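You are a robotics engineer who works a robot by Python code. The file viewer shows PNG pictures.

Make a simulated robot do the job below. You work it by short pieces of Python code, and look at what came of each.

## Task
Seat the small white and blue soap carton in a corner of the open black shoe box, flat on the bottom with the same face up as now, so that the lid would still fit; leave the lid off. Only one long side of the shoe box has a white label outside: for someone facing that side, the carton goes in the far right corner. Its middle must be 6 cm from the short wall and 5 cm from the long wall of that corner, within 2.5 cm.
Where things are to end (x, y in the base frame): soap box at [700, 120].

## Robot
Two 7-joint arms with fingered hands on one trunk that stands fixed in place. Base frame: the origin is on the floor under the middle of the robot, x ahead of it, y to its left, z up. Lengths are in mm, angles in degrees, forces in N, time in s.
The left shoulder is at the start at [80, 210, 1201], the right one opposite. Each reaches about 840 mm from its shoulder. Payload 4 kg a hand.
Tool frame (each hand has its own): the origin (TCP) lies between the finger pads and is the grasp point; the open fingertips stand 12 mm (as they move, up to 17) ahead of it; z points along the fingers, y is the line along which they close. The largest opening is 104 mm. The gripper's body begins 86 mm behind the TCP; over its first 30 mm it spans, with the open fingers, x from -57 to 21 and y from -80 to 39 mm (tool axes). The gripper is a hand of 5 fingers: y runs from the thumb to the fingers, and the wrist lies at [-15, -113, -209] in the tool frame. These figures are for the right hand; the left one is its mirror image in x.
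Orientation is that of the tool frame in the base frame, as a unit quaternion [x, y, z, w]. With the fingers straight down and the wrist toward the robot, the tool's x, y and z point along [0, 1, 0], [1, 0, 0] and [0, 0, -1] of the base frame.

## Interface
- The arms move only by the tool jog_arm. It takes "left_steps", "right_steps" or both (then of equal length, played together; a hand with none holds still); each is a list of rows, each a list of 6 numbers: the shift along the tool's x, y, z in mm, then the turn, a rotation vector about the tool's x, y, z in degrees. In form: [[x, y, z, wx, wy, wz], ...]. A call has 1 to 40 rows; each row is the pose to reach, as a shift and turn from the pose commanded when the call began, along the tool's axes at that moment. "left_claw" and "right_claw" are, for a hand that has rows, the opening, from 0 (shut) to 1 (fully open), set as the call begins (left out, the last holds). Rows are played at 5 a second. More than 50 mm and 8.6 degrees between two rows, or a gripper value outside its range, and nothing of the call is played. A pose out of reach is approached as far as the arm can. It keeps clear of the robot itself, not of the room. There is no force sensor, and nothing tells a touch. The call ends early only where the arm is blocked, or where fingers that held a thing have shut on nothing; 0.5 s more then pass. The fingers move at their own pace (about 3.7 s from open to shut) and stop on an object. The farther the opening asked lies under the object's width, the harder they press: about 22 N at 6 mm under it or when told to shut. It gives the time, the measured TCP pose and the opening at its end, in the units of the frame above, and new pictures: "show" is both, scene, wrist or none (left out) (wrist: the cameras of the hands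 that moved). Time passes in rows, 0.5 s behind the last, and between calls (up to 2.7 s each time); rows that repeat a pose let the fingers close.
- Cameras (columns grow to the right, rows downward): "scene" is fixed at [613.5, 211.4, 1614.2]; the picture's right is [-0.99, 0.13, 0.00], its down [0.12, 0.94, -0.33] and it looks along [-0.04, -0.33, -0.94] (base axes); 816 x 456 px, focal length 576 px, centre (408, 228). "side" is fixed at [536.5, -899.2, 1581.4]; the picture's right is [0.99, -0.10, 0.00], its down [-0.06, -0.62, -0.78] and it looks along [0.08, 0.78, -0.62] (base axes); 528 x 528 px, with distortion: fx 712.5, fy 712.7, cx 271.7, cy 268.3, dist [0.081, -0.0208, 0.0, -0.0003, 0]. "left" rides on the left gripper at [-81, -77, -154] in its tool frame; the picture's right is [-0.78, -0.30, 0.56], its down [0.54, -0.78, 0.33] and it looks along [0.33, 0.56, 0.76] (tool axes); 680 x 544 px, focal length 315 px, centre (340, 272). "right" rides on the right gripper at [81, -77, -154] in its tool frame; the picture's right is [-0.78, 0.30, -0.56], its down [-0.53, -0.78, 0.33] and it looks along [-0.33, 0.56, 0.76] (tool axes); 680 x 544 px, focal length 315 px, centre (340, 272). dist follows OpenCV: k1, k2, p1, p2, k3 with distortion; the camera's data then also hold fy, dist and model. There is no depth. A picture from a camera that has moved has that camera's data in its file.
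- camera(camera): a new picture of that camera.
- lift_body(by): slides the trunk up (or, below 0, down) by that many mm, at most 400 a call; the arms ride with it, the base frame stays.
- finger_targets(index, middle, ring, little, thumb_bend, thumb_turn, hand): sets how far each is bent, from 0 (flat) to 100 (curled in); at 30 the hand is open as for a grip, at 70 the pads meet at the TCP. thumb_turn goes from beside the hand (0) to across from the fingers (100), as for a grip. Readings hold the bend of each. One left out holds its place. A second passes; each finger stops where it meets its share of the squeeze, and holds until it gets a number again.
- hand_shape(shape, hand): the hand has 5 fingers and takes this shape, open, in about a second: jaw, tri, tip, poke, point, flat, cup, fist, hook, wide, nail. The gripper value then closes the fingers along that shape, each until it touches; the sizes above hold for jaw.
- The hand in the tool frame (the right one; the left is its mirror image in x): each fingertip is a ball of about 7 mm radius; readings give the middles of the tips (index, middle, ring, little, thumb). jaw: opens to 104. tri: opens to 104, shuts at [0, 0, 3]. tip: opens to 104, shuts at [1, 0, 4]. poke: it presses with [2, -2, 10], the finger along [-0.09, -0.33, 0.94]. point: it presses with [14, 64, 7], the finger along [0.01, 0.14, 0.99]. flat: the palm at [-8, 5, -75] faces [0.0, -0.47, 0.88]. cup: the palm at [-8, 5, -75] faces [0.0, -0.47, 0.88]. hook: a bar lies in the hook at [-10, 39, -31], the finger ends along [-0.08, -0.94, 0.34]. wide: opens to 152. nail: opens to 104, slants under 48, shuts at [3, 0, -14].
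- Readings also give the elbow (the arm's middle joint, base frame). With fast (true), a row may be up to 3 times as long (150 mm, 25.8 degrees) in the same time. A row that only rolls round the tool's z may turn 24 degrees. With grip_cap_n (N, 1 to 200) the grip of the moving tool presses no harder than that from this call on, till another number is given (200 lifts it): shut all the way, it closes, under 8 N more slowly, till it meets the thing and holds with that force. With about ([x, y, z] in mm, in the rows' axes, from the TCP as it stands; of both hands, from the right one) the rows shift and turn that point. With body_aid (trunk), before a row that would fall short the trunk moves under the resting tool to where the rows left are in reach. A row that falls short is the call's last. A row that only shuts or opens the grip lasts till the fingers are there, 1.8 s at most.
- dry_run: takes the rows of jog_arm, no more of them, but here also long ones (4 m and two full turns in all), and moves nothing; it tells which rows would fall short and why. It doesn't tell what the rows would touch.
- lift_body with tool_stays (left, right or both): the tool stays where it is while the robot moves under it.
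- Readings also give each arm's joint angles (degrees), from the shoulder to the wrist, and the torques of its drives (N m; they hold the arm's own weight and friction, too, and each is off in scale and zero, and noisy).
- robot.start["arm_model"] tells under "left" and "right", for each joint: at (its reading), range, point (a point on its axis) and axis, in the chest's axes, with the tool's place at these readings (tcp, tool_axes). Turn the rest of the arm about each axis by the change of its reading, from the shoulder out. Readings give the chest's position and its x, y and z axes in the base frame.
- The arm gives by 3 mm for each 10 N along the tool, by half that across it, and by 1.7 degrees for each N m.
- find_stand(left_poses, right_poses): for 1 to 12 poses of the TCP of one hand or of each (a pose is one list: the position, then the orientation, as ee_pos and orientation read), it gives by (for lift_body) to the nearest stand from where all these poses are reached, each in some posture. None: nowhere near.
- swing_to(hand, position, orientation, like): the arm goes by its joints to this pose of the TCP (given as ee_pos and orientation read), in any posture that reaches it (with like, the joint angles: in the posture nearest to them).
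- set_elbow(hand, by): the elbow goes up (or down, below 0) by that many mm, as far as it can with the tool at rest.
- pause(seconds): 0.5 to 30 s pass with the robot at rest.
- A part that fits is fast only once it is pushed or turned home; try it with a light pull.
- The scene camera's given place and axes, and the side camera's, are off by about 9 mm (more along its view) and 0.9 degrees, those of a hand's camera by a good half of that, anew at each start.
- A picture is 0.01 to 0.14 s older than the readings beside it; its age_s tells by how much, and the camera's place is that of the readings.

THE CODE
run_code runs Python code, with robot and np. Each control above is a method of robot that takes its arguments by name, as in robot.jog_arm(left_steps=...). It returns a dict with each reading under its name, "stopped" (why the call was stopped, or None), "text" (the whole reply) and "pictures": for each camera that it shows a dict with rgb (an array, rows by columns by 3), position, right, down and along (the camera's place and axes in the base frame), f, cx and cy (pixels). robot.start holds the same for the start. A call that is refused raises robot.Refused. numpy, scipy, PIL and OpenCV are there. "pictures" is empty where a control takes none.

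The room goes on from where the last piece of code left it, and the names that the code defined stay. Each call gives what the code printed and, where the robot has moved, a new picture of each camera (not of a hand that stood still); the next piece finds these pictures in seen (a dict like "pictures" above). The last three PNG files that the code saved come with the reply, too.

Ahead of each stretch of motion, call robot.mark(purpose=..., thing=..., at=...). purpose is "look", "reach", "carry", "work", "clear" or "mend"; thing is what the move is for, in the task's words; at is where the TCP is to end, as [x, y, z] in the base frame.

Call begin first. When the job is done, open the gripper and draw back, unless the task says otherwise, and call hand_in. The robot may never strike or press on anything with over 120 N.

Request:
begin()

```text
The code runs in /workdir/runs/start0.
clock: 0.0
left_ee_pos: [465.3, 198.3, 999.4]
left_orientation: [0.707, 0.707, -0.001, -0.001]
left_width: 103.7
left_shape: jaw
left_bend: [30.0, 30.0, 30.0, 30.0, 30.0, 97.0]
left_fingertips: [[-5.6, 57.7, 3.1], [10.9, 59.7, 3.8], [28.8, 60.6, 0.4], [41.7, 57.0, -19.4], [-0.1, -58.4, 2.2]]
left_joint angles: [1.2, 32.1, -0.4, 119.2, 0.8, -114.1, -0.2]
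left_joint torques: [-0.13, 13.13, -0.33, 2.6, -0.01, 0.97, 0.07]
left_elbow: [222.8, 214.6, 935.5]
right_ee_pos: [483.7, -223.7, 997.7]
right_orientation: [0.707, 0.707, -0.001, -0.001]
right_width: 103.9
right_shape: jaw
right_bend: [30.0, 30.0, 30.0, 30.0, 30.0, 97.0]
right_fingertips: [[6.1, 58.2, 3.2], [-11.1, 58.7, 4.4], [-27.8, 58.8, 0.8], [-43.5, 56.6, -18.6], [0.4, -59.0, 1.8]]
right_joint angles: [-4.8, 34.7, 12.3, 115.0, -2.5, -112.1, -9.4]
right_joint torques: [0.36, 10.52, -0.05, 3.73, 0.09, 0.86, 0.03]
right_elbow: [233.2, -194.4, 943.6]
trunk travel left (down, up): [-576.0, 264.0]
chest position: [2.3, -0.0, 1201.4]
chest axes: [[1.0, -0.0002, -0.0024], [0.0002, 1.0, 0.0], [0.0024, 0.0, 1.0]]
at 0 s; pictures: scene, right, left, side
```

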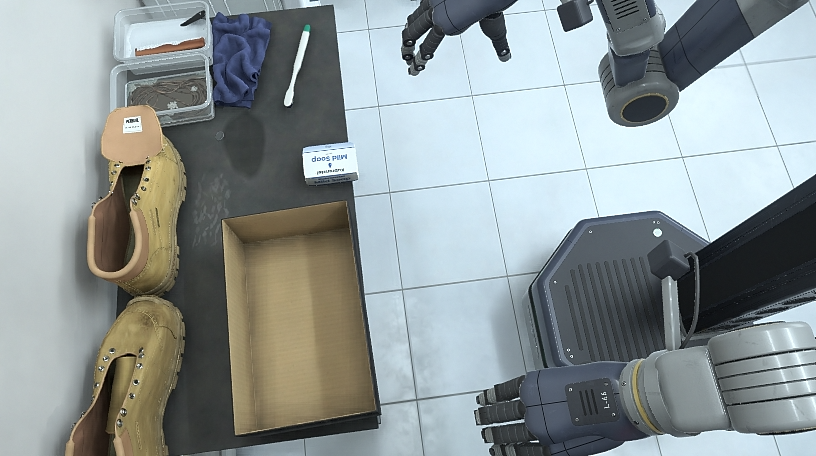

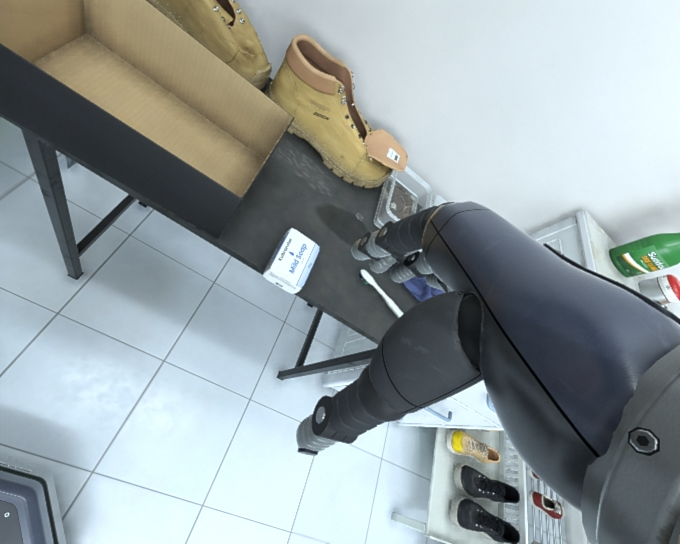

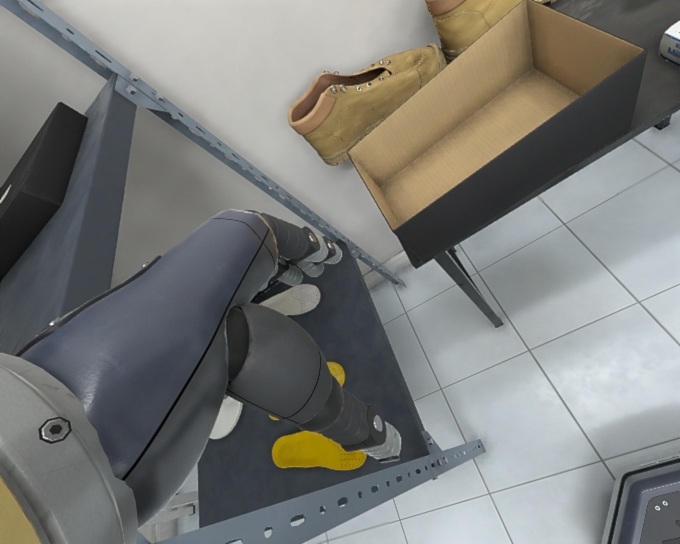

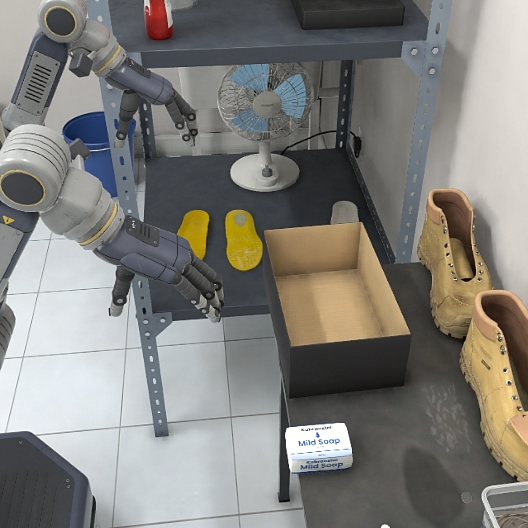

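```python
from PIL import Image
import cv2
P=robot.start['pictures']
for k,v in P.items():
    print(k,{a:(b if a!='rgb' else b.shape) for a,b in v.items()})
print(robot.start.keys())
print(robot.start['arm_model'])
def crop(p,box,s,name):
    im=Image.fromarray(np.asarray(p['rgb']).astype(np.uint8)).crop(box)
    im=im.resize((im.width*s,im.height*s),Image.BICUBIC); im.save(name)
crop(P['scene'],(280,120,400,240),8,'a.png')
crop(P['side'],(260,390,380,510),8,'b.png')
crop(P['right'],(230,200,350,320),8,'c.png')
```

```text
scene {'position': array([ 613.5,  211.4, 1614.2]), 'right': array([-0.9921,  0.1258,  0.    ]), 'down': array([ 0.1188,  0.937 , -0.3285]), 'along': array([-0.0413, -0.3259, -0.9445]), 'f': 576.2, 'cx': 408.0, 'cy': 228.0, 'age_s': 0.024, 'rgb': (456, 816, 3)}
right {'position': array([ 406.1, -142. , 1152.9]), 'right': array([ 0.2974, -0.7769,  0.5551]), 'down': array([-0.7776, -0.5344, -0.3314]), 'along': array([ 0.5541, -0.333 , -0.7629]), 'f': 315.2, 'cx': 340.0, 'cy': 272.0, 'age_s': 0.02, 'rgb': (544, 680, 3)}
left {'position': array([ 389.2,  118.3, 1151. ]), 'right': array([-0.2978, -0.7759, -0.556 ]), 'down': array([-0.7767,  0.5356, -0.3314]), 'along': array([ 0.555 ,  0.3331, -0.7622]), 'f': 315.2, 'cx': 340.0, 'cy': 272.0, 'age_s': 0.043, 'rgb': (544, 680, 3)}
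side {'position': array([ 536.5, -899.2, 1581.4]), 'right': array([ 0.9947, -0.1033,  0.    ]), 'down': array([-0.0645, -0.6213, -0.7809]), 'along': array([ 0.0807,  0.7767, -0.6246]), 'f': 712.5, 'cx': 271.7, 'cy': 268.3, 'fy': 712.7, 'dist': array([ 0.081 , -0.0208,  0.    , -0.0003,  0.    ]), 'model': 'radial', 'age_s': 0.043, 'rgb': (528, 528, 3)}
dict_keys(['stopped', 'text', 'clock', 'left_ee_pos', 'left_orientation', 'left_width', 'left_shape', 'left_bend', 'left_fingertips', 'left_joint angles', 'left_joint torques', 'left_elbow', 'right_ee_pos', 'right_orientation', 'right_width', 'right_shape', 'right_bend', 'right_fingertips', 'right_joint angles', 'right_joint torques', 'right_elbow', 'trunk travel left (down, up)', 'chest position', 'chest axes', 'pictures', 'arm_model'])
{'left': {'at': [1.19, 32.07, -0.43, 119.15, 0.75, -114.14, -0.23], 'range': [[-107.0, 107.0], [-66.0, 124.0], [-147.0, 147.0], [2.0, 147.0], [-164.0, 164.0], [-115.0, 115.0], [-172.0, 172.0]], 'point': [[76.9, 210.0, 70.3], [77.1, 210.0, 0.3], [125.0, 211.0, -75.9], [220.0, 213.1, -264.2], [248.5, 213.1, -170.4], [346.2, 213.8, 8.7], [388.6, 213.8, -47.0]], 'axis': [[-0.0024, 0.0, 1.0], [0.0207, -0.9998, 0.0], [-0.533, -0.011, 0.8461], [0.0144, -0.9999, -0.004], [-0.4792, -0.0034, -0.8777], [0.0028, -1.0, 0.0023], [-0.6049, 0.0002, 0.7963]], 'slides': [False, False, False, False, False, False, False], 'tcp': [460.5, 198.8, -200.1], 'tool_axes': [[0.0003, 1.0, 0.0], [1.0, -0.0003, 0.0039], [0.0039, 0.0, -1.0]]}, 'right': {'at': [-4.82, 34.73, 12.34, 114.97, -2.54, -112.13, -9.43], 'range': [[-107.0, 107.0], [-66.0, 124.0], [-147.0, 147.0], [2.0, 147.0], [-164.0, 164.0], [-115.0, 115.0], [-172.0, 172.0]], 'point': [[76.9, -210.0, 70.3], [77.1, -210.0, 0.3], [128.3, -205.7, -73.6], [231.6, -192.7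, -257.0], [262.4, -207.0, -165.0], [364.4, -238.0, 8.9], [406.7, -238.0, -46.8]], 'axis': [[0.0024, 0.0, -1.0], [0.0841, -0.9965, 0.0002], [0.5696, 0.0479, -0.8205], [-0.0926, -0.9882, -0.122], [0.4999, -0.1521, 0.8526], [-0.1308, -0.9864, -0.0993], [0.6048, 0.0, -0.7964]], 'slides': [False, False, False, False, False, False, False], 'tcp': [478.6, -223.0, -199.9], 'tool_axes': [[0.0003, 1.0, 0.0003], [1.0, -0.0003, 0.0038], [0.0038, 0.0003, -1.0]]}}
at 0 s; pictures: a.png, b.png, c.png
```

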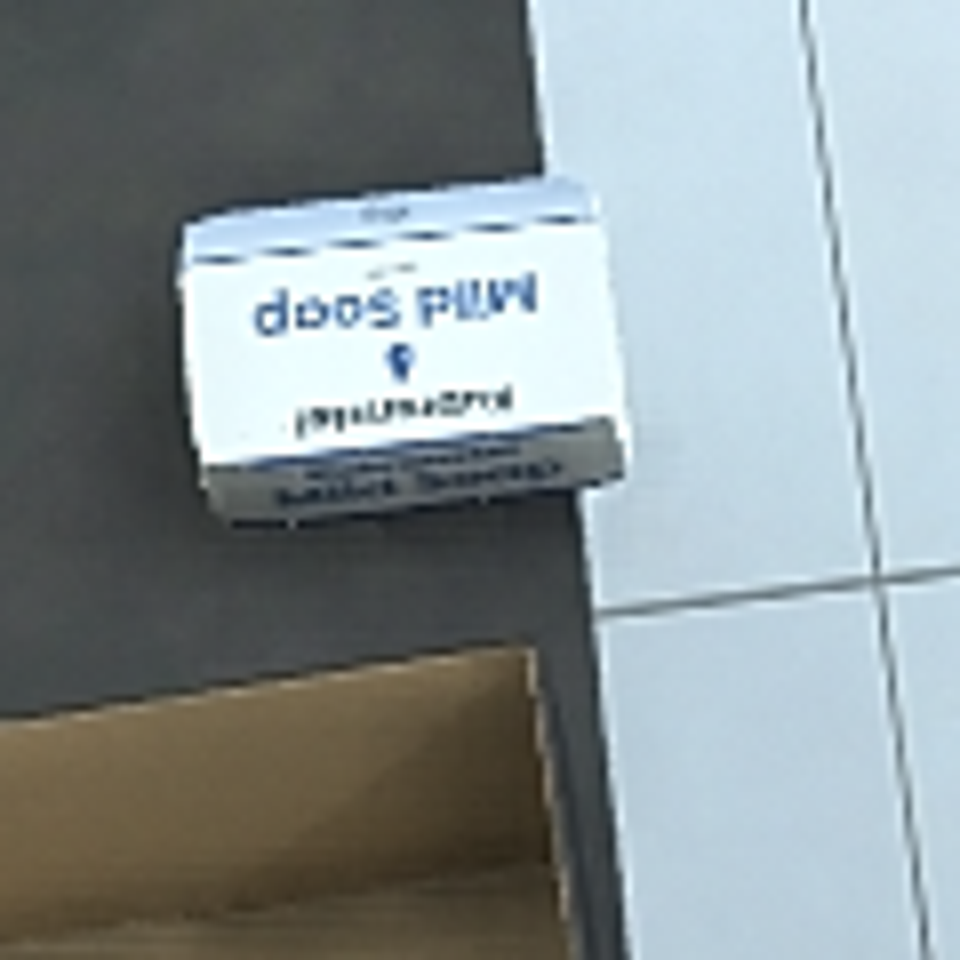

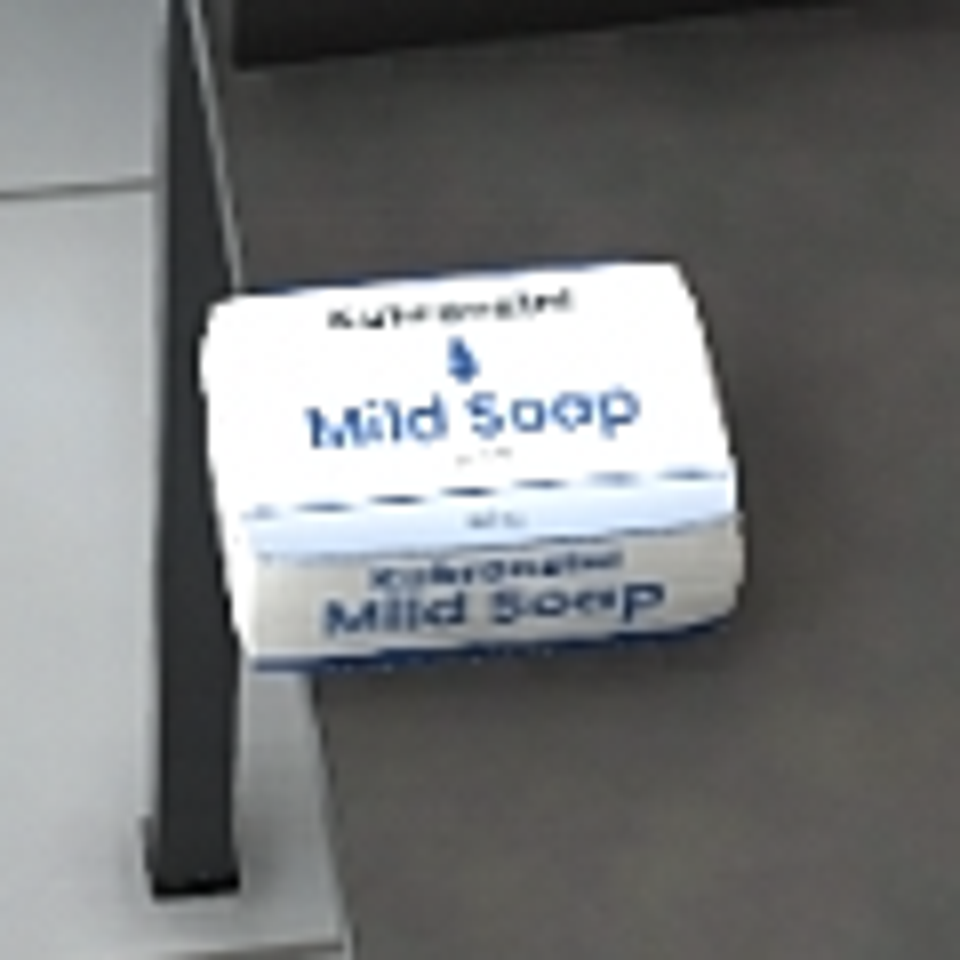

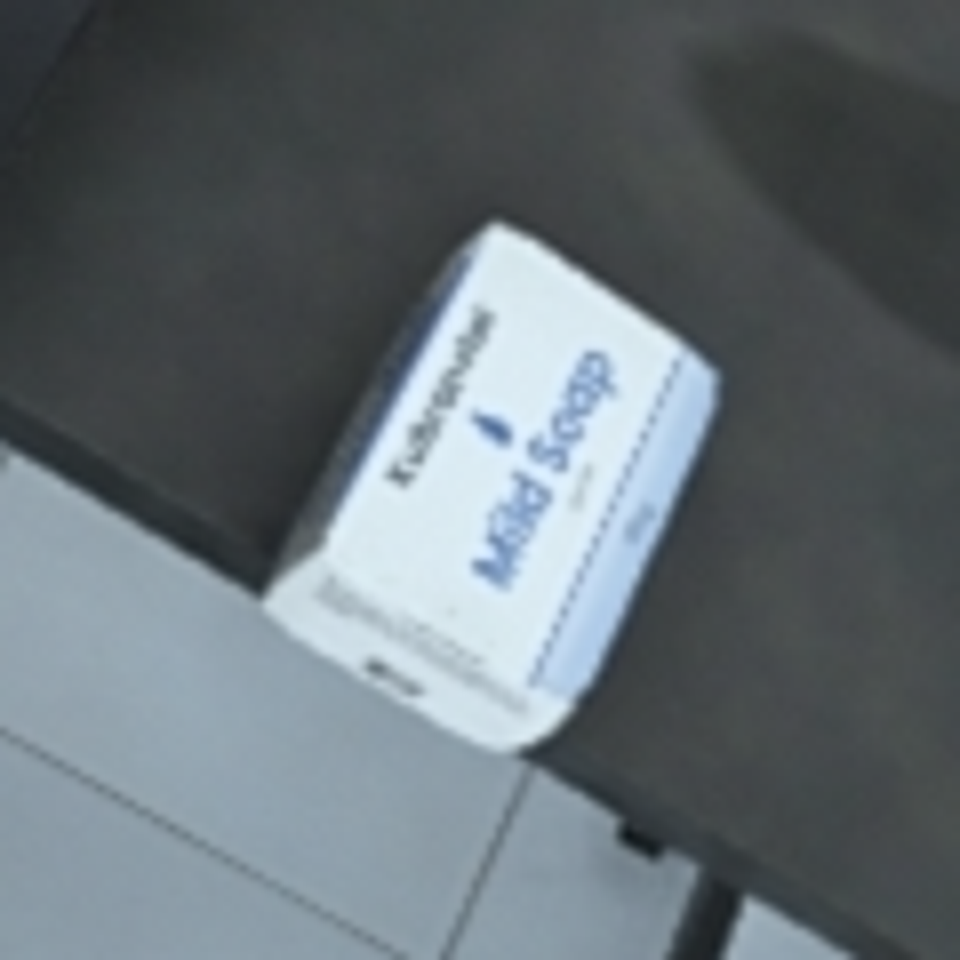

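```python
crop(P['scene'],(200,180,400,456),4,'a.png')
crop(P['side'],(240,200,440,420),5,'b.png')
crop(P['left'],(330,0,680,290),3,'c.png')
```

```text
at 0 s; pictures: a.png, b.png, c.png
```

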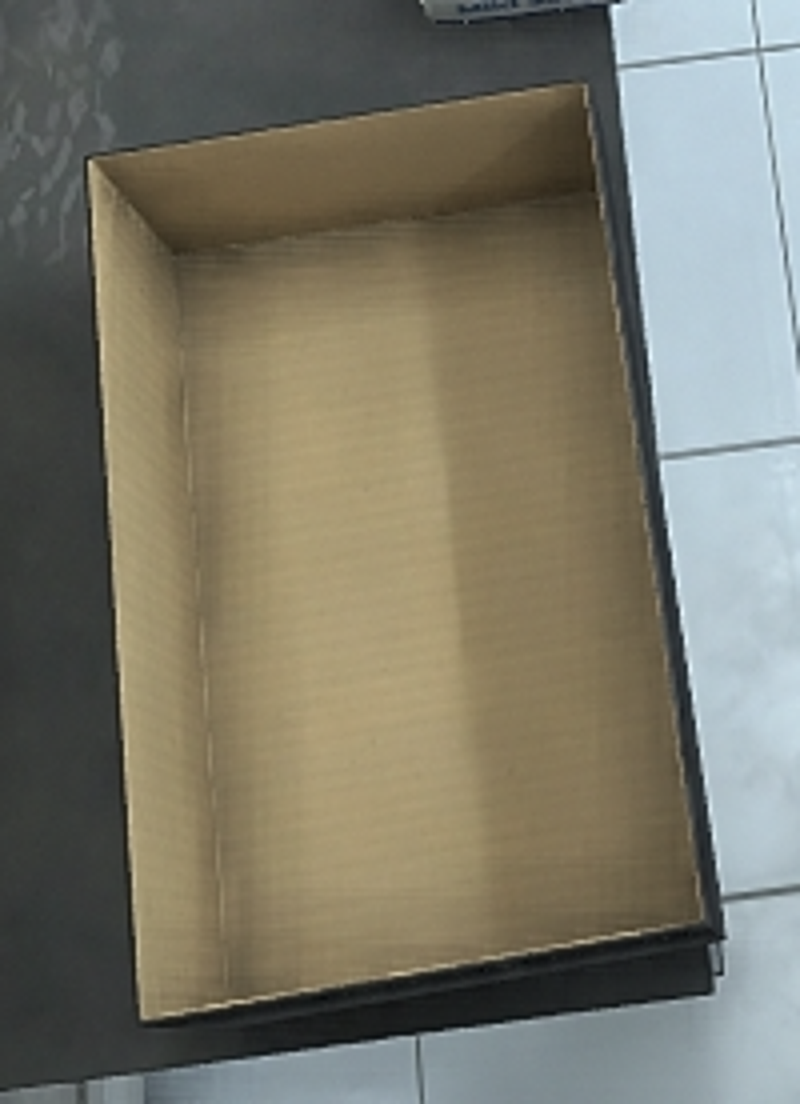

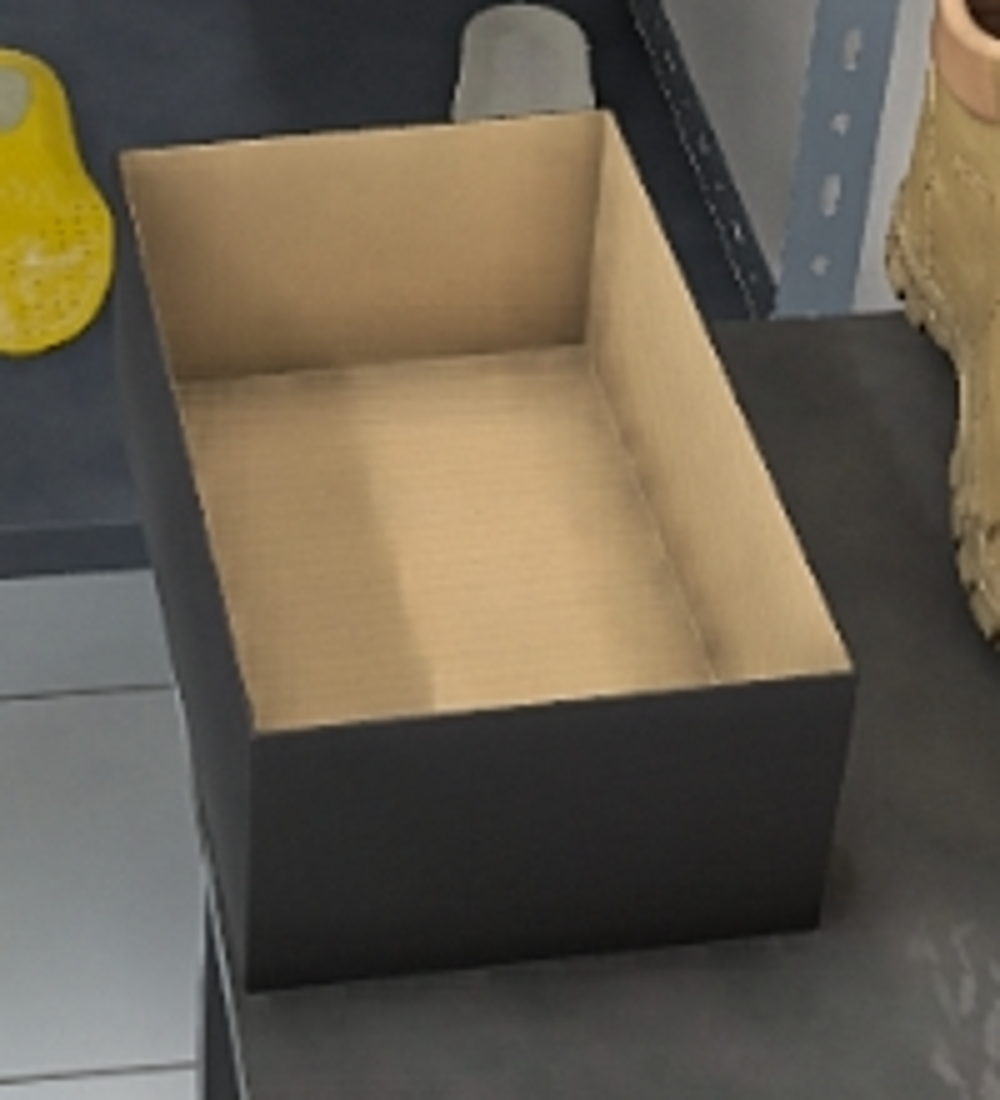

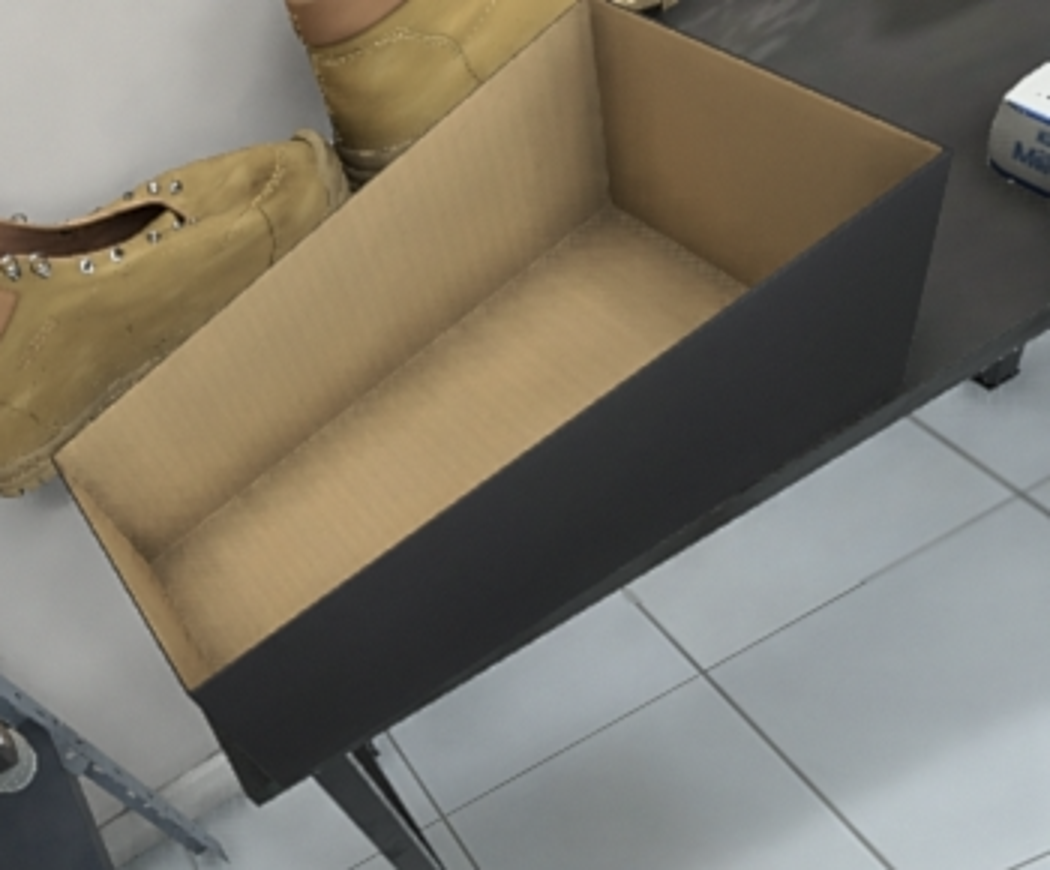

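```python
crop(P['right'],(0,0,340,310),3,'d.png')
crop(P['scene'],(380,0,540,100),6,'e.png')
crop(P['side'],(90,60,250,340),4,'f.png')
```

```text
at 0 s; pictures: d.png, e.png, f.png
```

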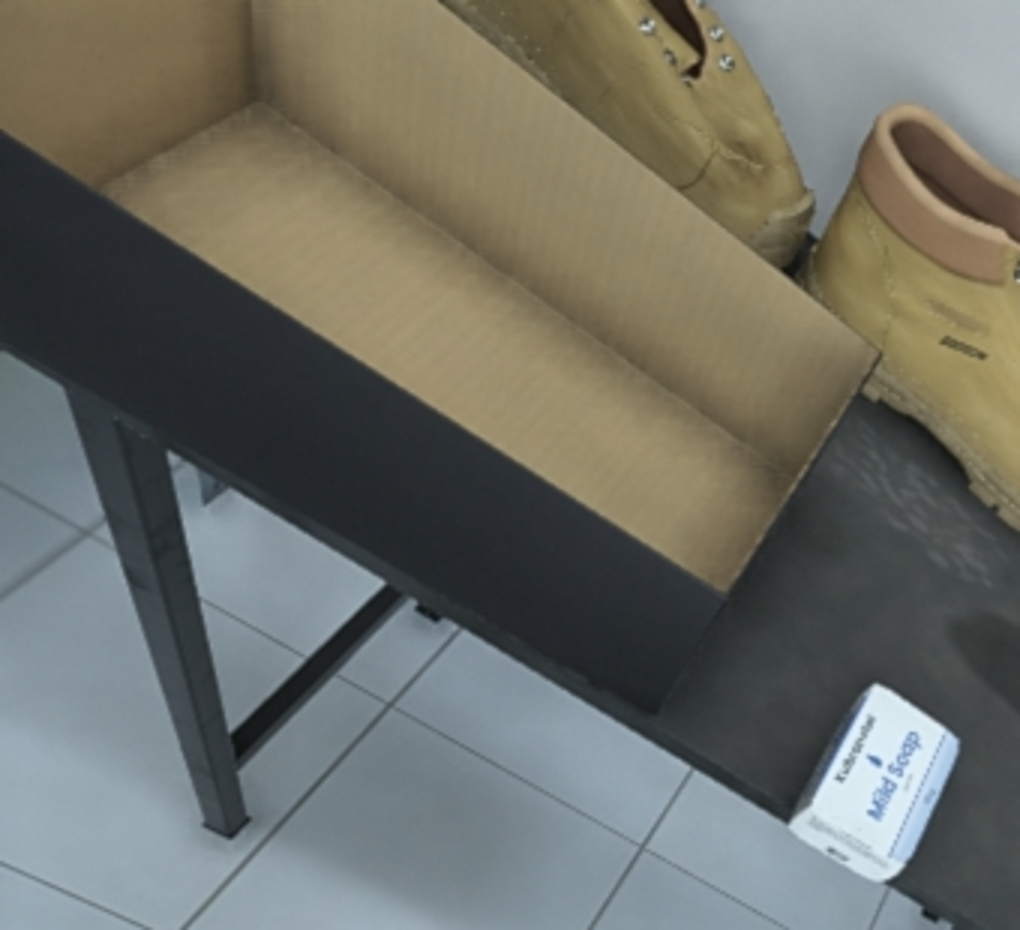

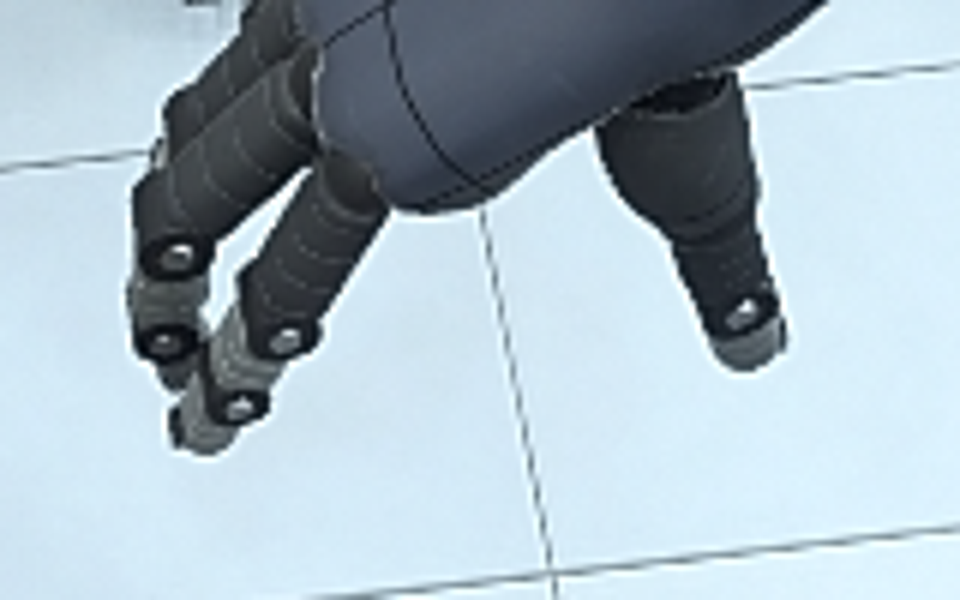

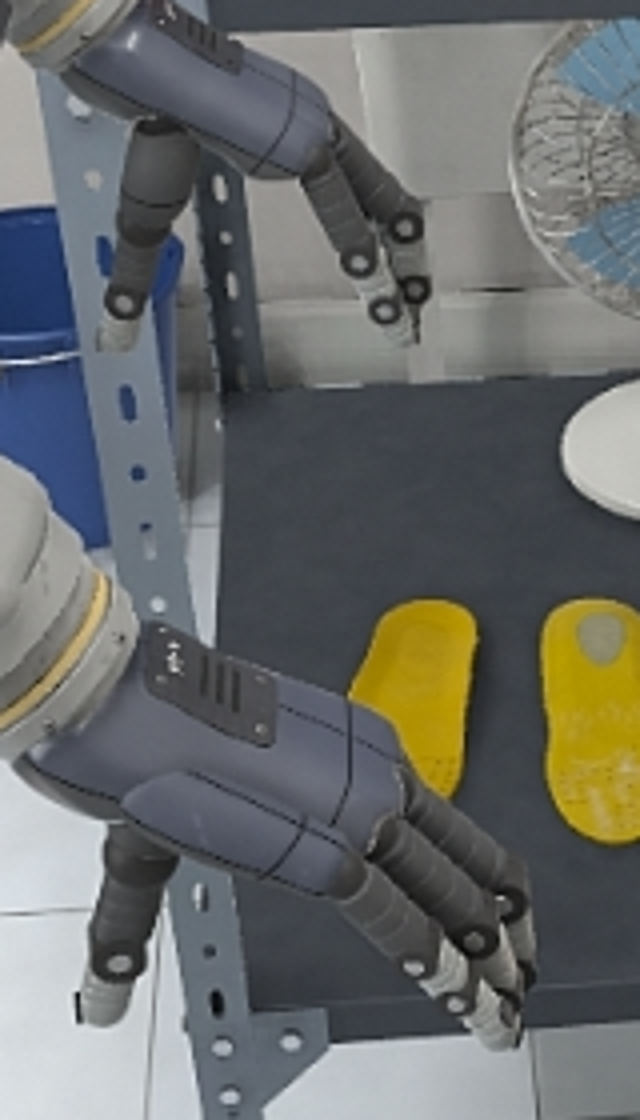

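```python
from scipy.spatial.transform import Rotation as Rot, Slerp
from scipy.optimize import least_squares
np.set_printoptions(precision=1,suppress=True)
def camR(p): return np.array([p['right'],p['down'],p['along']]).T
def proj(p,X,d=np.zeros(6)):
    R=camR(p)@Rot.from_rotvec(np.radians(d[3:])).as_matrix()
    c=np.array(p['position'])+camR(p)@d[:3]
    q=(np.atleast_2d(X)-c)@R
    x=q[:,0]/q[:,2];y=q[:,1]/q[:,2]
    if 'dist' in p:
        k1,k2,p1,p2,k3=p['dist'];r2=x*x+y*y;s=1+k1*r2+k2*r2**2
        x,y=x*s+2*p1*x*y+p2*(r2+2*x*x),y*s+p1*(r2+2*y*y)+2*p2*x*y
    return np.c_[p['f']*x+p['cx'],p.get('fy',p['f'])*y+p['cy']]
def tips(r,h):
    return np.array(r[h+'_ee_pos'])+Rot.from_quat(r[h+'_orientation']).apply(np.array(r[h+'_fingertips']))
S=robot.start
tr,tl=tips(S,'right'),tips(S,'left')
def model(v):
    bx,by,yaw,W,L,zt,H, sx,sy,syaw,sl,sw,sh=v[:13]
    R=Rot.from_euler('z',yaw,degrees=True); o=np.array([bx,by,zt])
    f=lambda a,b,c:o+R.apply([a,b,c])
    t=2
    m=dict(A=f(-W/2,-L/2,H),B=f(W/2,-L/2,H),C=f(W/2,L/2,H),D=f(-W/2,L/2,H),
      Bi=f(W/2-1,-L/2+1,t),Ci=f(W/2-1,L/2-1,t),Ao=f(-W/2-1,-L/2-1,0),Bo=f(W/2+1,-L/2-1,0),Do=f(-W/2-1,L/2+1,0))
    R2=Rot.from_euler('z',syaw,degrees=True); o2=np.array([sx,sy,zt])
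    g=lambda a,b,c:o2+R2.apply([a*sl/2,b*sw/2,c*sh])
    m.update(s1=g(-1,1,1),s2=g(1,1,1),s3=g(1,-1,1),s4=g(-1,-1,1),b1=g(-1,1,0),b2=g(1,1,0),b3=g(1,-1,0),b4=g(-1,-1,0))
    m['logo']=np.array([v[13],v[14],zt+sh]); m['g']=np.array([v[15],v[16],zt+sh])
    m.update(rt=tr[4],ri=tr[0],lt=tl[4])
    return m
sc=lambda u,v:(280+u/8,120+v/8); sd=lambda u,v:(260+u/8,390+v/8); rg=lambda u,v:(230+u/8,200+v/8)
obs=[('scene','A',(346.75,201),.5),('side','A',(290.8,346.6),.5),('left','A',(645.3,50),.5),('right','A',(241.7,198.3),.5),
('scene','B',(221.5,219.25),.5),('side','B',(411,334.2),.5),('right','B',(293.7,118),.5),
('scene','C',(235,435.75),.5),('side','C',(362,222),.5),('left','C',(347.7,153),.5),
('scene','D',(376.25,410),.5),('side','D',(264,230.4),.5),('left','D',(394.7,231),.5),
('scene','Bi',(243.75,243.25),1),('left','Bi',(533.3,67.7),1),('side','Ci',(357.4,269),1),('left','Ci',(380.7,187.3),1),('right','Ci',(85.7,33.3),1),
('side','Ao',(289.4,398.6),.7),('right','Ao',(219,238),1),('left','Ao',(631,129.3),1.5),('side','Bo',(404,385.6),.7),('scene','Do',(381,414.5),1),('left','Do',(423.3,262.3),1.5),
('scene','logo',sc(400,360),.4),('side','logo',sd(462,362),.4),('right','logo',rg(495,430),.4),
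('scene','g',sc(386,213),.4),('side','g',sd(497,520),.4),('right','g',rg(640,524),.4),
('scene','s1',sc(622,418),1.2),('scene','s2',sc(198,470),1.2),('scene','s3',sc(178,218),1.2),('scene','s4',sc(592,172),1.2),('scene','b1',sc(630,480),1.5),('scene','b2',sc(220,530),1.5),
('side','s1',sd(205,298),1.2),('side','s2',sd(682,255),1.2),('side','s3',sd(745,515),1.2),('side','s4',sd(250,562),1.2),('side','b4',sd(248,675),1.5),('side','b3',sd(738,630),1.5),
('right','s1',rg(322,545),1.5),('right','s2',rg(492,213),1.2),('right','s3',rg(727,372),1.2),('right','s4',rg(580,705),1.5),('right','b1',rg(258,605),1.5),('right','b4',rg(510,762),1.5),
('scene','rt',(380+748/6,340/6),1.5),('scene','ri',(380+205/6,425/6),1.5),('side','rt',(90+103/4,60+1005/4),1.5),('side','lt',(90+117/4,60+335/4),1.5)]
cams=['scene','side','left','right']
def res(v):
    m=model(v); D={c:v[17+6*i:23+6*i] for i,c in enumerate(cams)}
    r=[(proj(P[c],m[n],D[c])[0]-np.array(uv))/s for c,n,uv,s in obs]
    for c in cams:
        k=1 if c in('scene','side') else .55
        r.append(D[c]/(k*np.array([5,5,8,.55,.55,.55])))
    return np.concatenate(r)
v0=np.r_[740,30,0,190,300,700,110,690,-200,0,85,55,30,690,-200,690,-220,np.zeros(24)]
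sol=least_squares(res,v0); v=sol.x
sdv=np.sqrt(np.diag(np.linalg.inv(sol.jac.T@sol.jac)))
print(v[:17],sdv[:17],sol.cost,sep='\n'); 
np.set_printoptions(precision=2)
DC={c:v[17+6*i:23+6*i] for i,c in enumerate(cams)};print(DC)
M=model(v)
for k in M: print(k,M[k])
for (c,n,uv,s) in obs: print(c,n,proj(P[c],M[n],DC[c])[0]-uv)
```

```text
[ 742.9   27.1    1.9  186.6  305.7  701.5  113.8  681.4 -242.6    0.2
   89.    59.1   32.4  681.3 -232.9  681.5 -268. ]
[2.  1.8 0.2 1.2 1.7 3.  1.1 1.8 1.8 0.6 1.1 1.1 1.  1.8 1.7 1.8 1.8]
22.64870009238014
{'scene': array([ 4.84,  2.29, -2.75,  0.8 ,  0.22,  0.25]), 'side': array([ 3.59, -1.94,  9.11,  0.25,  0.32,  0.42]), 'left': array([-3.83, -2.87,  1.69, -0.25, -0.3 , -0.5 ]), 'right': array([-3.09,  1.66,  3.04, -0.17, -0.1 ,  0.54])}
A [ 654.75 -128.74  815.29]
B [ 841.23 -122.53  815.29]
C [831.06 183.02 815.29]
D [644.58 176.82 815.29]
Bi [ 840.19 -121.56  703.52]
Ci [830.09 181.99 703.52]
Ao [ 653.78 -129.77  701.52]
Bo [ 842.26 -123.5   701.52]
Do [643.55 177.78 701.52]
s1 [ 636.88 -213.19  733.93]
s2 [ 725.83 -212.92  733.93]
s3 [ 726.01 -271.99  733.93]
s4 [ 637.06 -272.25  733.93]
b1 [ 636.88 -213.19  701.52]
b2 [ 725.83 -212.92  701.52]
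b3 [ 726.01 -271.99  701.52]
b4 [ 637.06 -272.25  701.52]
logo [ 681.29 -232.86  733.93]
g [ 681.54 -268.    733.93]
rt [ 424.7  -223.3   996.07]
ri [ 541.89 -217.6   994.34]
lt [406.89 198.2  997.37]
scene A [-0.01 -0.4 ]
side A [0.29 0.11]
left A [-0.02 -0.11]
right A [0.08 0.38]
scene B [0.56 0.28]
side B [-0.01  0.05]
right B [ 0.21 -0.39]
scene C [ 0.05 -0.46]
side C [ 0.31 -0.  ]
left C [ 0.27 -0.14]
scene D [0.09 0.74]
side D [-0.48  0.22]
left D [-0.22 -0.09]
scene Bi [-0.87  0.57]
left Bi [-0.48  0.82]
side Ci [0.15 0.16]
left Ci [-0.79  1.68]
right Ci [ 1.22 -0.13]
side Ao [ 0.17 -0.55]
right Ao [-0.51  0.22]
left Ao [-0.21 -2.28]
side Bo [-0.37 -0.26]
scene Do [-0.19  0.09]
left Do [1.38 0.34]
scene logo [-0.02 -0.21]
side logo [ 0.02 -0.04]
right logo [-0.14 -0.05]
scene g [-0.16 -0.13]
side g [-0.14  0.08]
right g [-0.14 -0.1 ]
scene s1 [-0.52 -0.12]
scene s2 [-0.2  -0.23]
scene s3 [-0.23  0.2 ]
scene s4 [-0.35 -0.18]
scene b1 [-0.02  0.18]
scene b2 [0.17 0.16]
side s1 [ 0.35 -0.01]
side s2 [-0.17 -0.1 ]
side s3 [0.16 0.17]
side s4 [0.2  0.24]
side b4 [0.13 0.15]
side b3 [-0.43 -0.17]
right s1 [-0.76  0.77]
right s2 [0.31 0.09]
right s3 [-0.14  0.04]
right s4 [-0.28  0.87]
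right b1 [-0.63  0.36]
right b4 [-0.67 -0.41]
scene rt [-0.14  0.5 ]
scene ri [0.48 0.9 ]
side rt [ 0.62 -0.66]
side lt [ 0.29 -0.27]
at 0 s; pictures: none, as the robot has not moved
```

```python
from PIL import ImageDraw
def overlay_grid(p,d,r,h,box,s,name,x0=0,plane='yz'):
    im=Image.fromarray(np.asarray(p['rgb']).astype(np.uint8)).crop(box); im=im.resize((im.width*s,im.height*s),Image.BICUBIC)
    dr=ImageDraw.Draw(im); R=Rot.from_quat(r[h+'_orientation']); o=np.array(r[h+'_ee_pos'])
    f=lambda q:[tuple(a) for a in (proj(p,o+R.apply(q),d)-box[:2])*s]
    for y in range(-160,81,20):
        l=f([[x0,y,-240],[x0,y,20]]); dr.line(l,fill=(255,0,0) if y==0 else (0,255,0)); dr.text(l[1],str(y),fill=(255,0,0))
    for z in range(-240,21,20):
        l=f([[x0,-160,z],[x0,80,z]]); dr.line(l,fill=(255,0,0) if z in(0,-100) else (0,255,0)); dr.text(l[1],str(z),fill=(255,0,0))
    im.save(name)
overlay_grid(P['side'],DC['side'],S,'right',(0,120,250,340),5,'a.png')
overlay_grid(P['side'],DC['side'],S,'left',(30,0,220,160),7,'b.png')
crop(P['scene'],(460,220,816,456),3,'c.png')
```

```text
at 0 s; pictures: a.png, b.png, c.png
```

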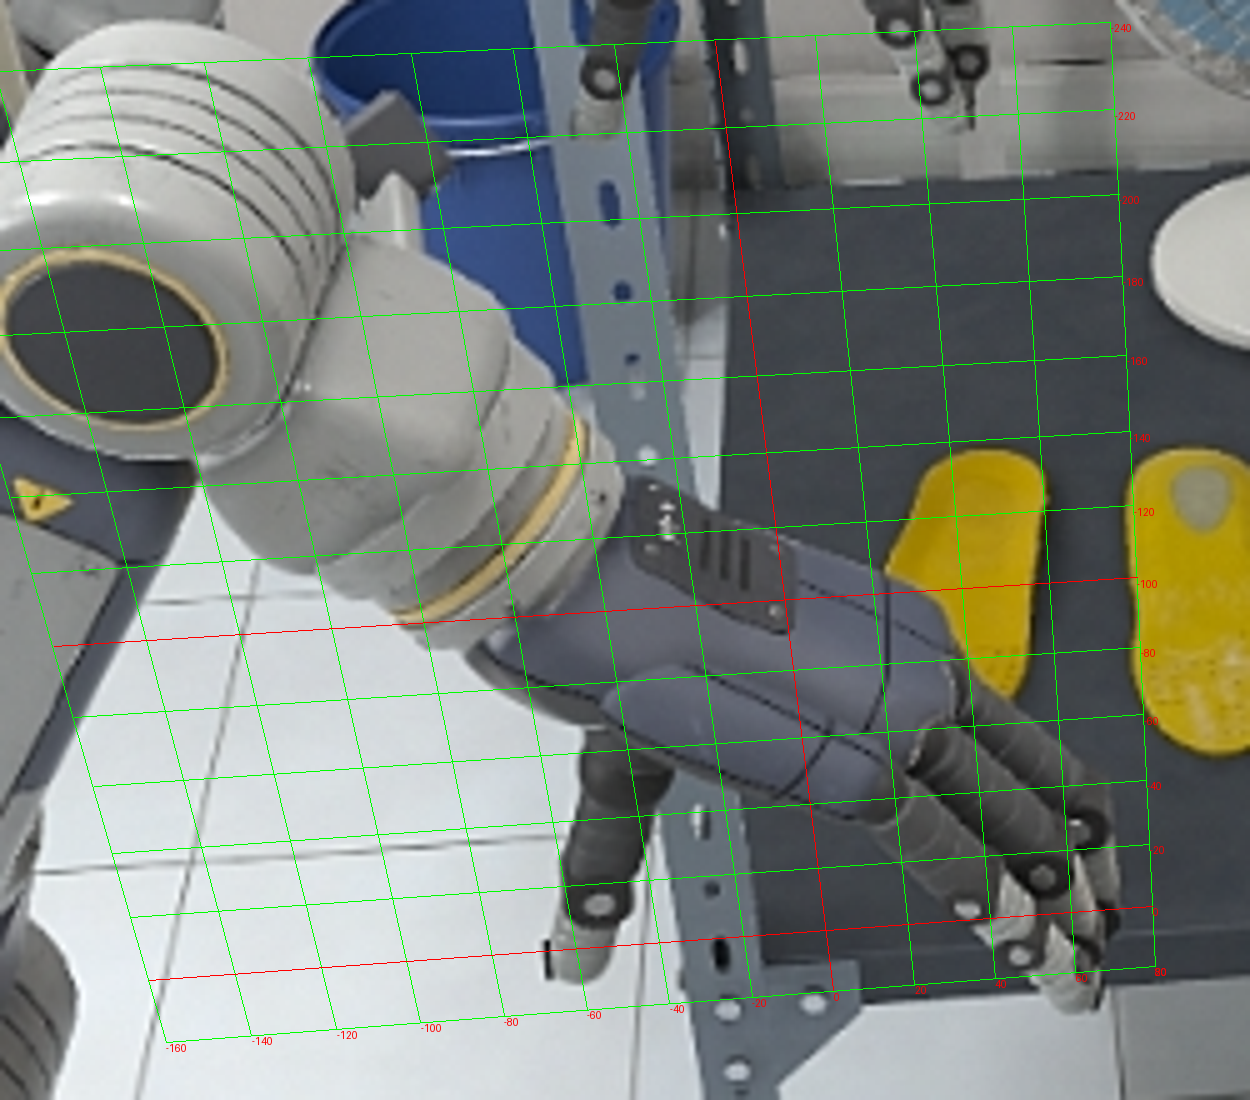

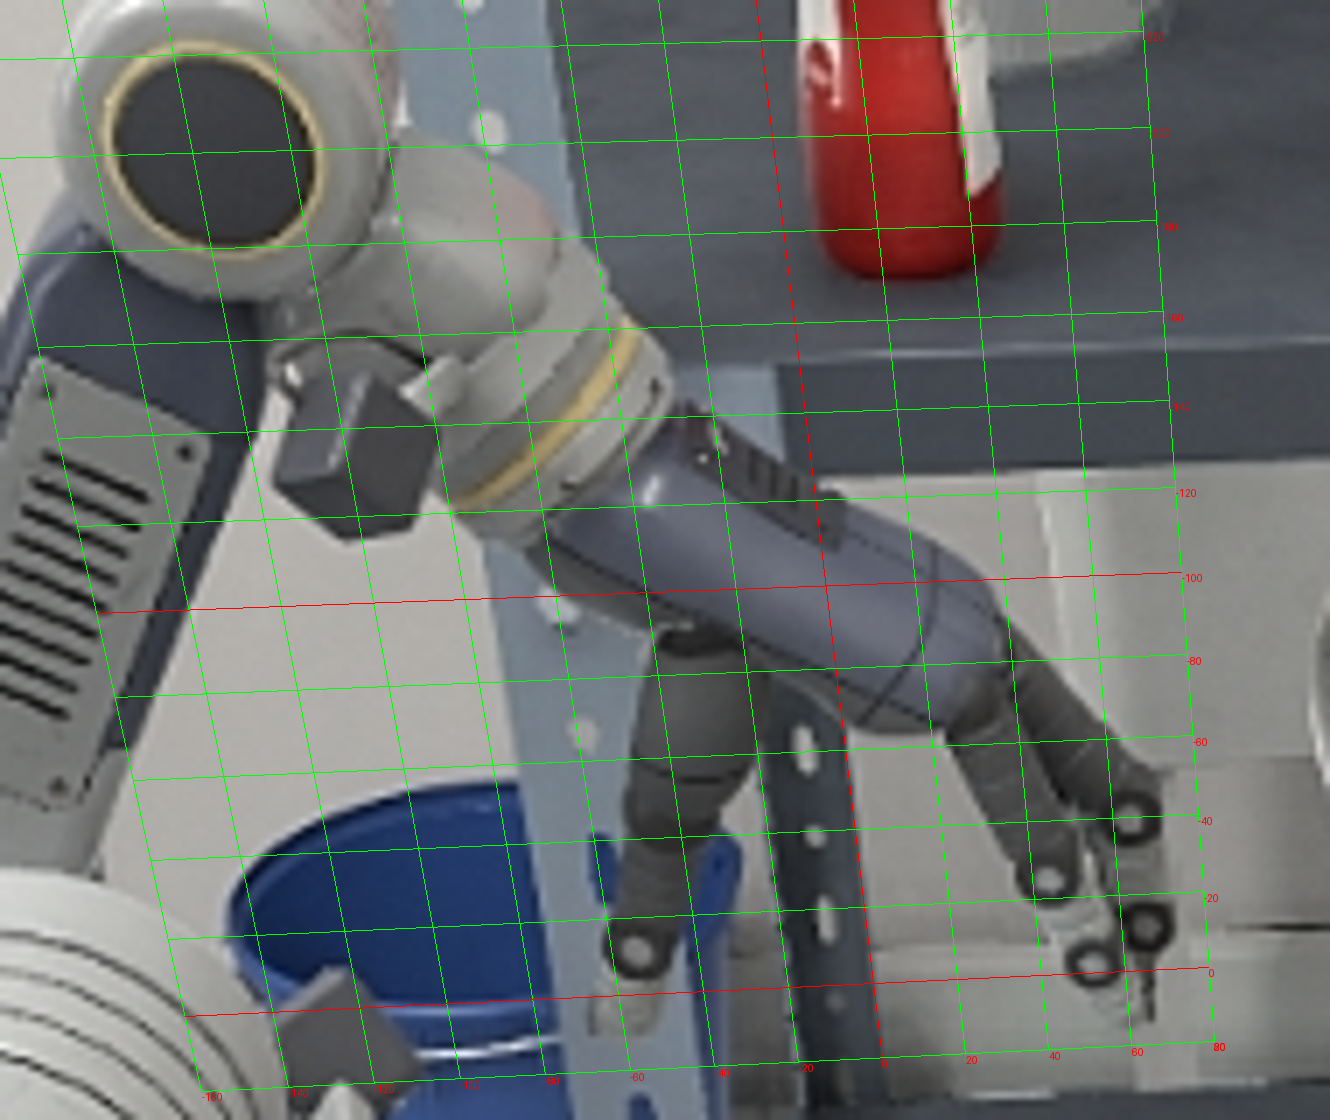

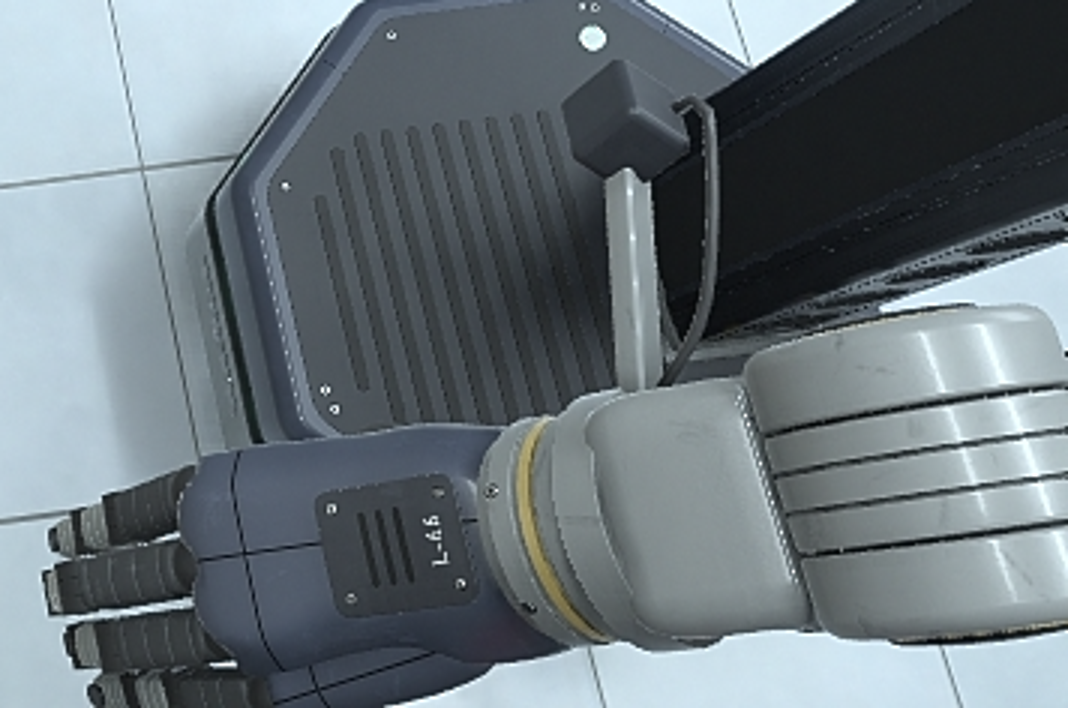

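```python
R0=Rot.from_matrix(np.array([[0,1,0],[1,0,0],[0,0,-1]]).T)
def ori(yaw,th=12,be=2.5):
    # pitch be: wrist toward +X ; tilt th: wrist toward -Y (at yaw 0)
    return Rot.from_euler('z',yaw,degrees=True)*Rot.from_euler('x',th,degrees=True)*Rot.from_euler('y',be,degrees=True)*R0
Wt=np.array([-15,-113,-209.])
Rpick=ori(-89.8);Rplace=ori(1.9)
ppick=np.array([683.4,-242.6,724.]);pplace=np.array([700,118,726.5])
for p,R in((ppick,Rpick),(pplace,Rplace),(pplace+[0,0,130],Rplace)):
    w=p+R.apply(Wt);print(w,np.linalg.norm(w-[79.4,-210,996]))
pose=lambda p,R:list(map(float,p))+list(map(float,R.as_quat()))
poses=[pose(ppick+[0,0,70],Rpick),pose(ppick,Rpick),pose(ppick+[0,0,135],Rpick),pose(pplace+[0,0,135],Rplace),pose(pplace,Rplace)]
r=robot.find_stand(right_poses=poses);print(r)
for q in poses: print(robot.find_stand(right_poses=[q])['text'])
```

```text
[ 623.93 -139.03  929.94] 553.093261945126
[598.24  55.48 932.44] 586.2734673032317
[ 598.24   55.48 1062.44] 586.5928800981736
{'stopped': None, 'text': 'by: None', 'by': None, 'pictures': {}}
by: -200.0
by: -200.0
by: -100.0
by: None
by: None
at 0 s; pictures: scene, side
```

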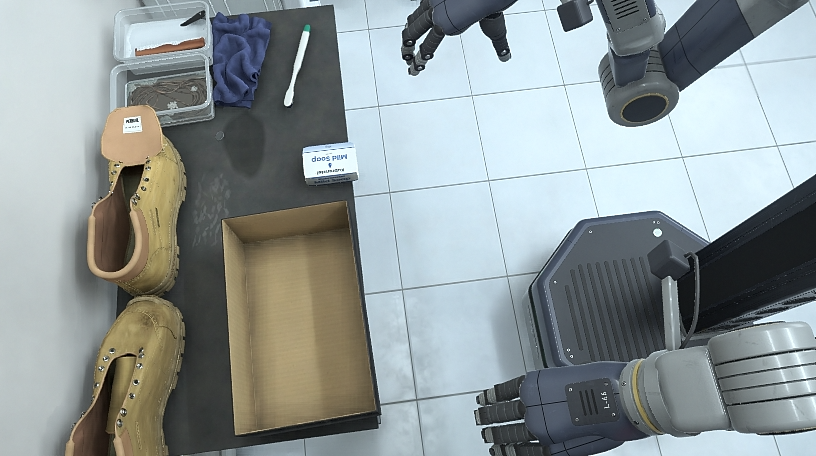

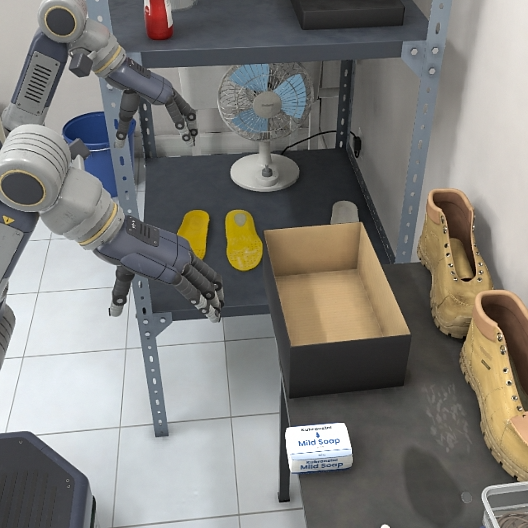

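```python
def rows_from(p0,Rc,pts):
    return [list(map(float,np.r_[Rc.inv().apply(np.array(p)-p0),(Rc.inv()*R).as_rotvec(degrees=True)])) for p,R in pts]
p0=np.array(S['right_ee_pos']);Rc=Rot.from_quat(S['right_orientation'])
dz=np.array([0,0,205.])
pts=[(ppick+[0,0,70]+dz,Rpick),(ppick+dz,Rpick),(ppick+[0,0,135]+dz,Rpick),(pplace+[0,0,130]+dz,Rplace),(pplace+dz,Rplace)]
r=robot.dry_run(right_steps=rows_from(p0,Rc,pts));print(r)
for dx in(-5,-10,-15,-20,-30):
    print(dx,robot.find_stand(right_poses=[pose(pplace+[dx,0,0],Rplace)])['text'])
```

```text
{'stopped': None, 'text': 'every row is in reach\nright fingertips at the last pose, as now bent (base frame): [[757.0, 128.0, 929.0], [758.0, 111.0, 925.0], [759.0, 94.0, 925.0], [758.0, 75.0, 941.0], [640.0, 117.0, 934.0]]', 'every row is in reach': '', 'right fingertips at the last pose, as now bent (base frame)': [[757.0, 128.0, 929.0], [758.0, 111.0, 925.0], [759.0, 94.0, 925.0], [758.0, 75.0, 941.0], [640.0, 117.0, 934.0]], 'pictures': {}}
-5 by: None
-10 by: None
-15 by: None
-20 by: -200.0
-30 by: -200.0
at 0 s; pictures: scene, side
```

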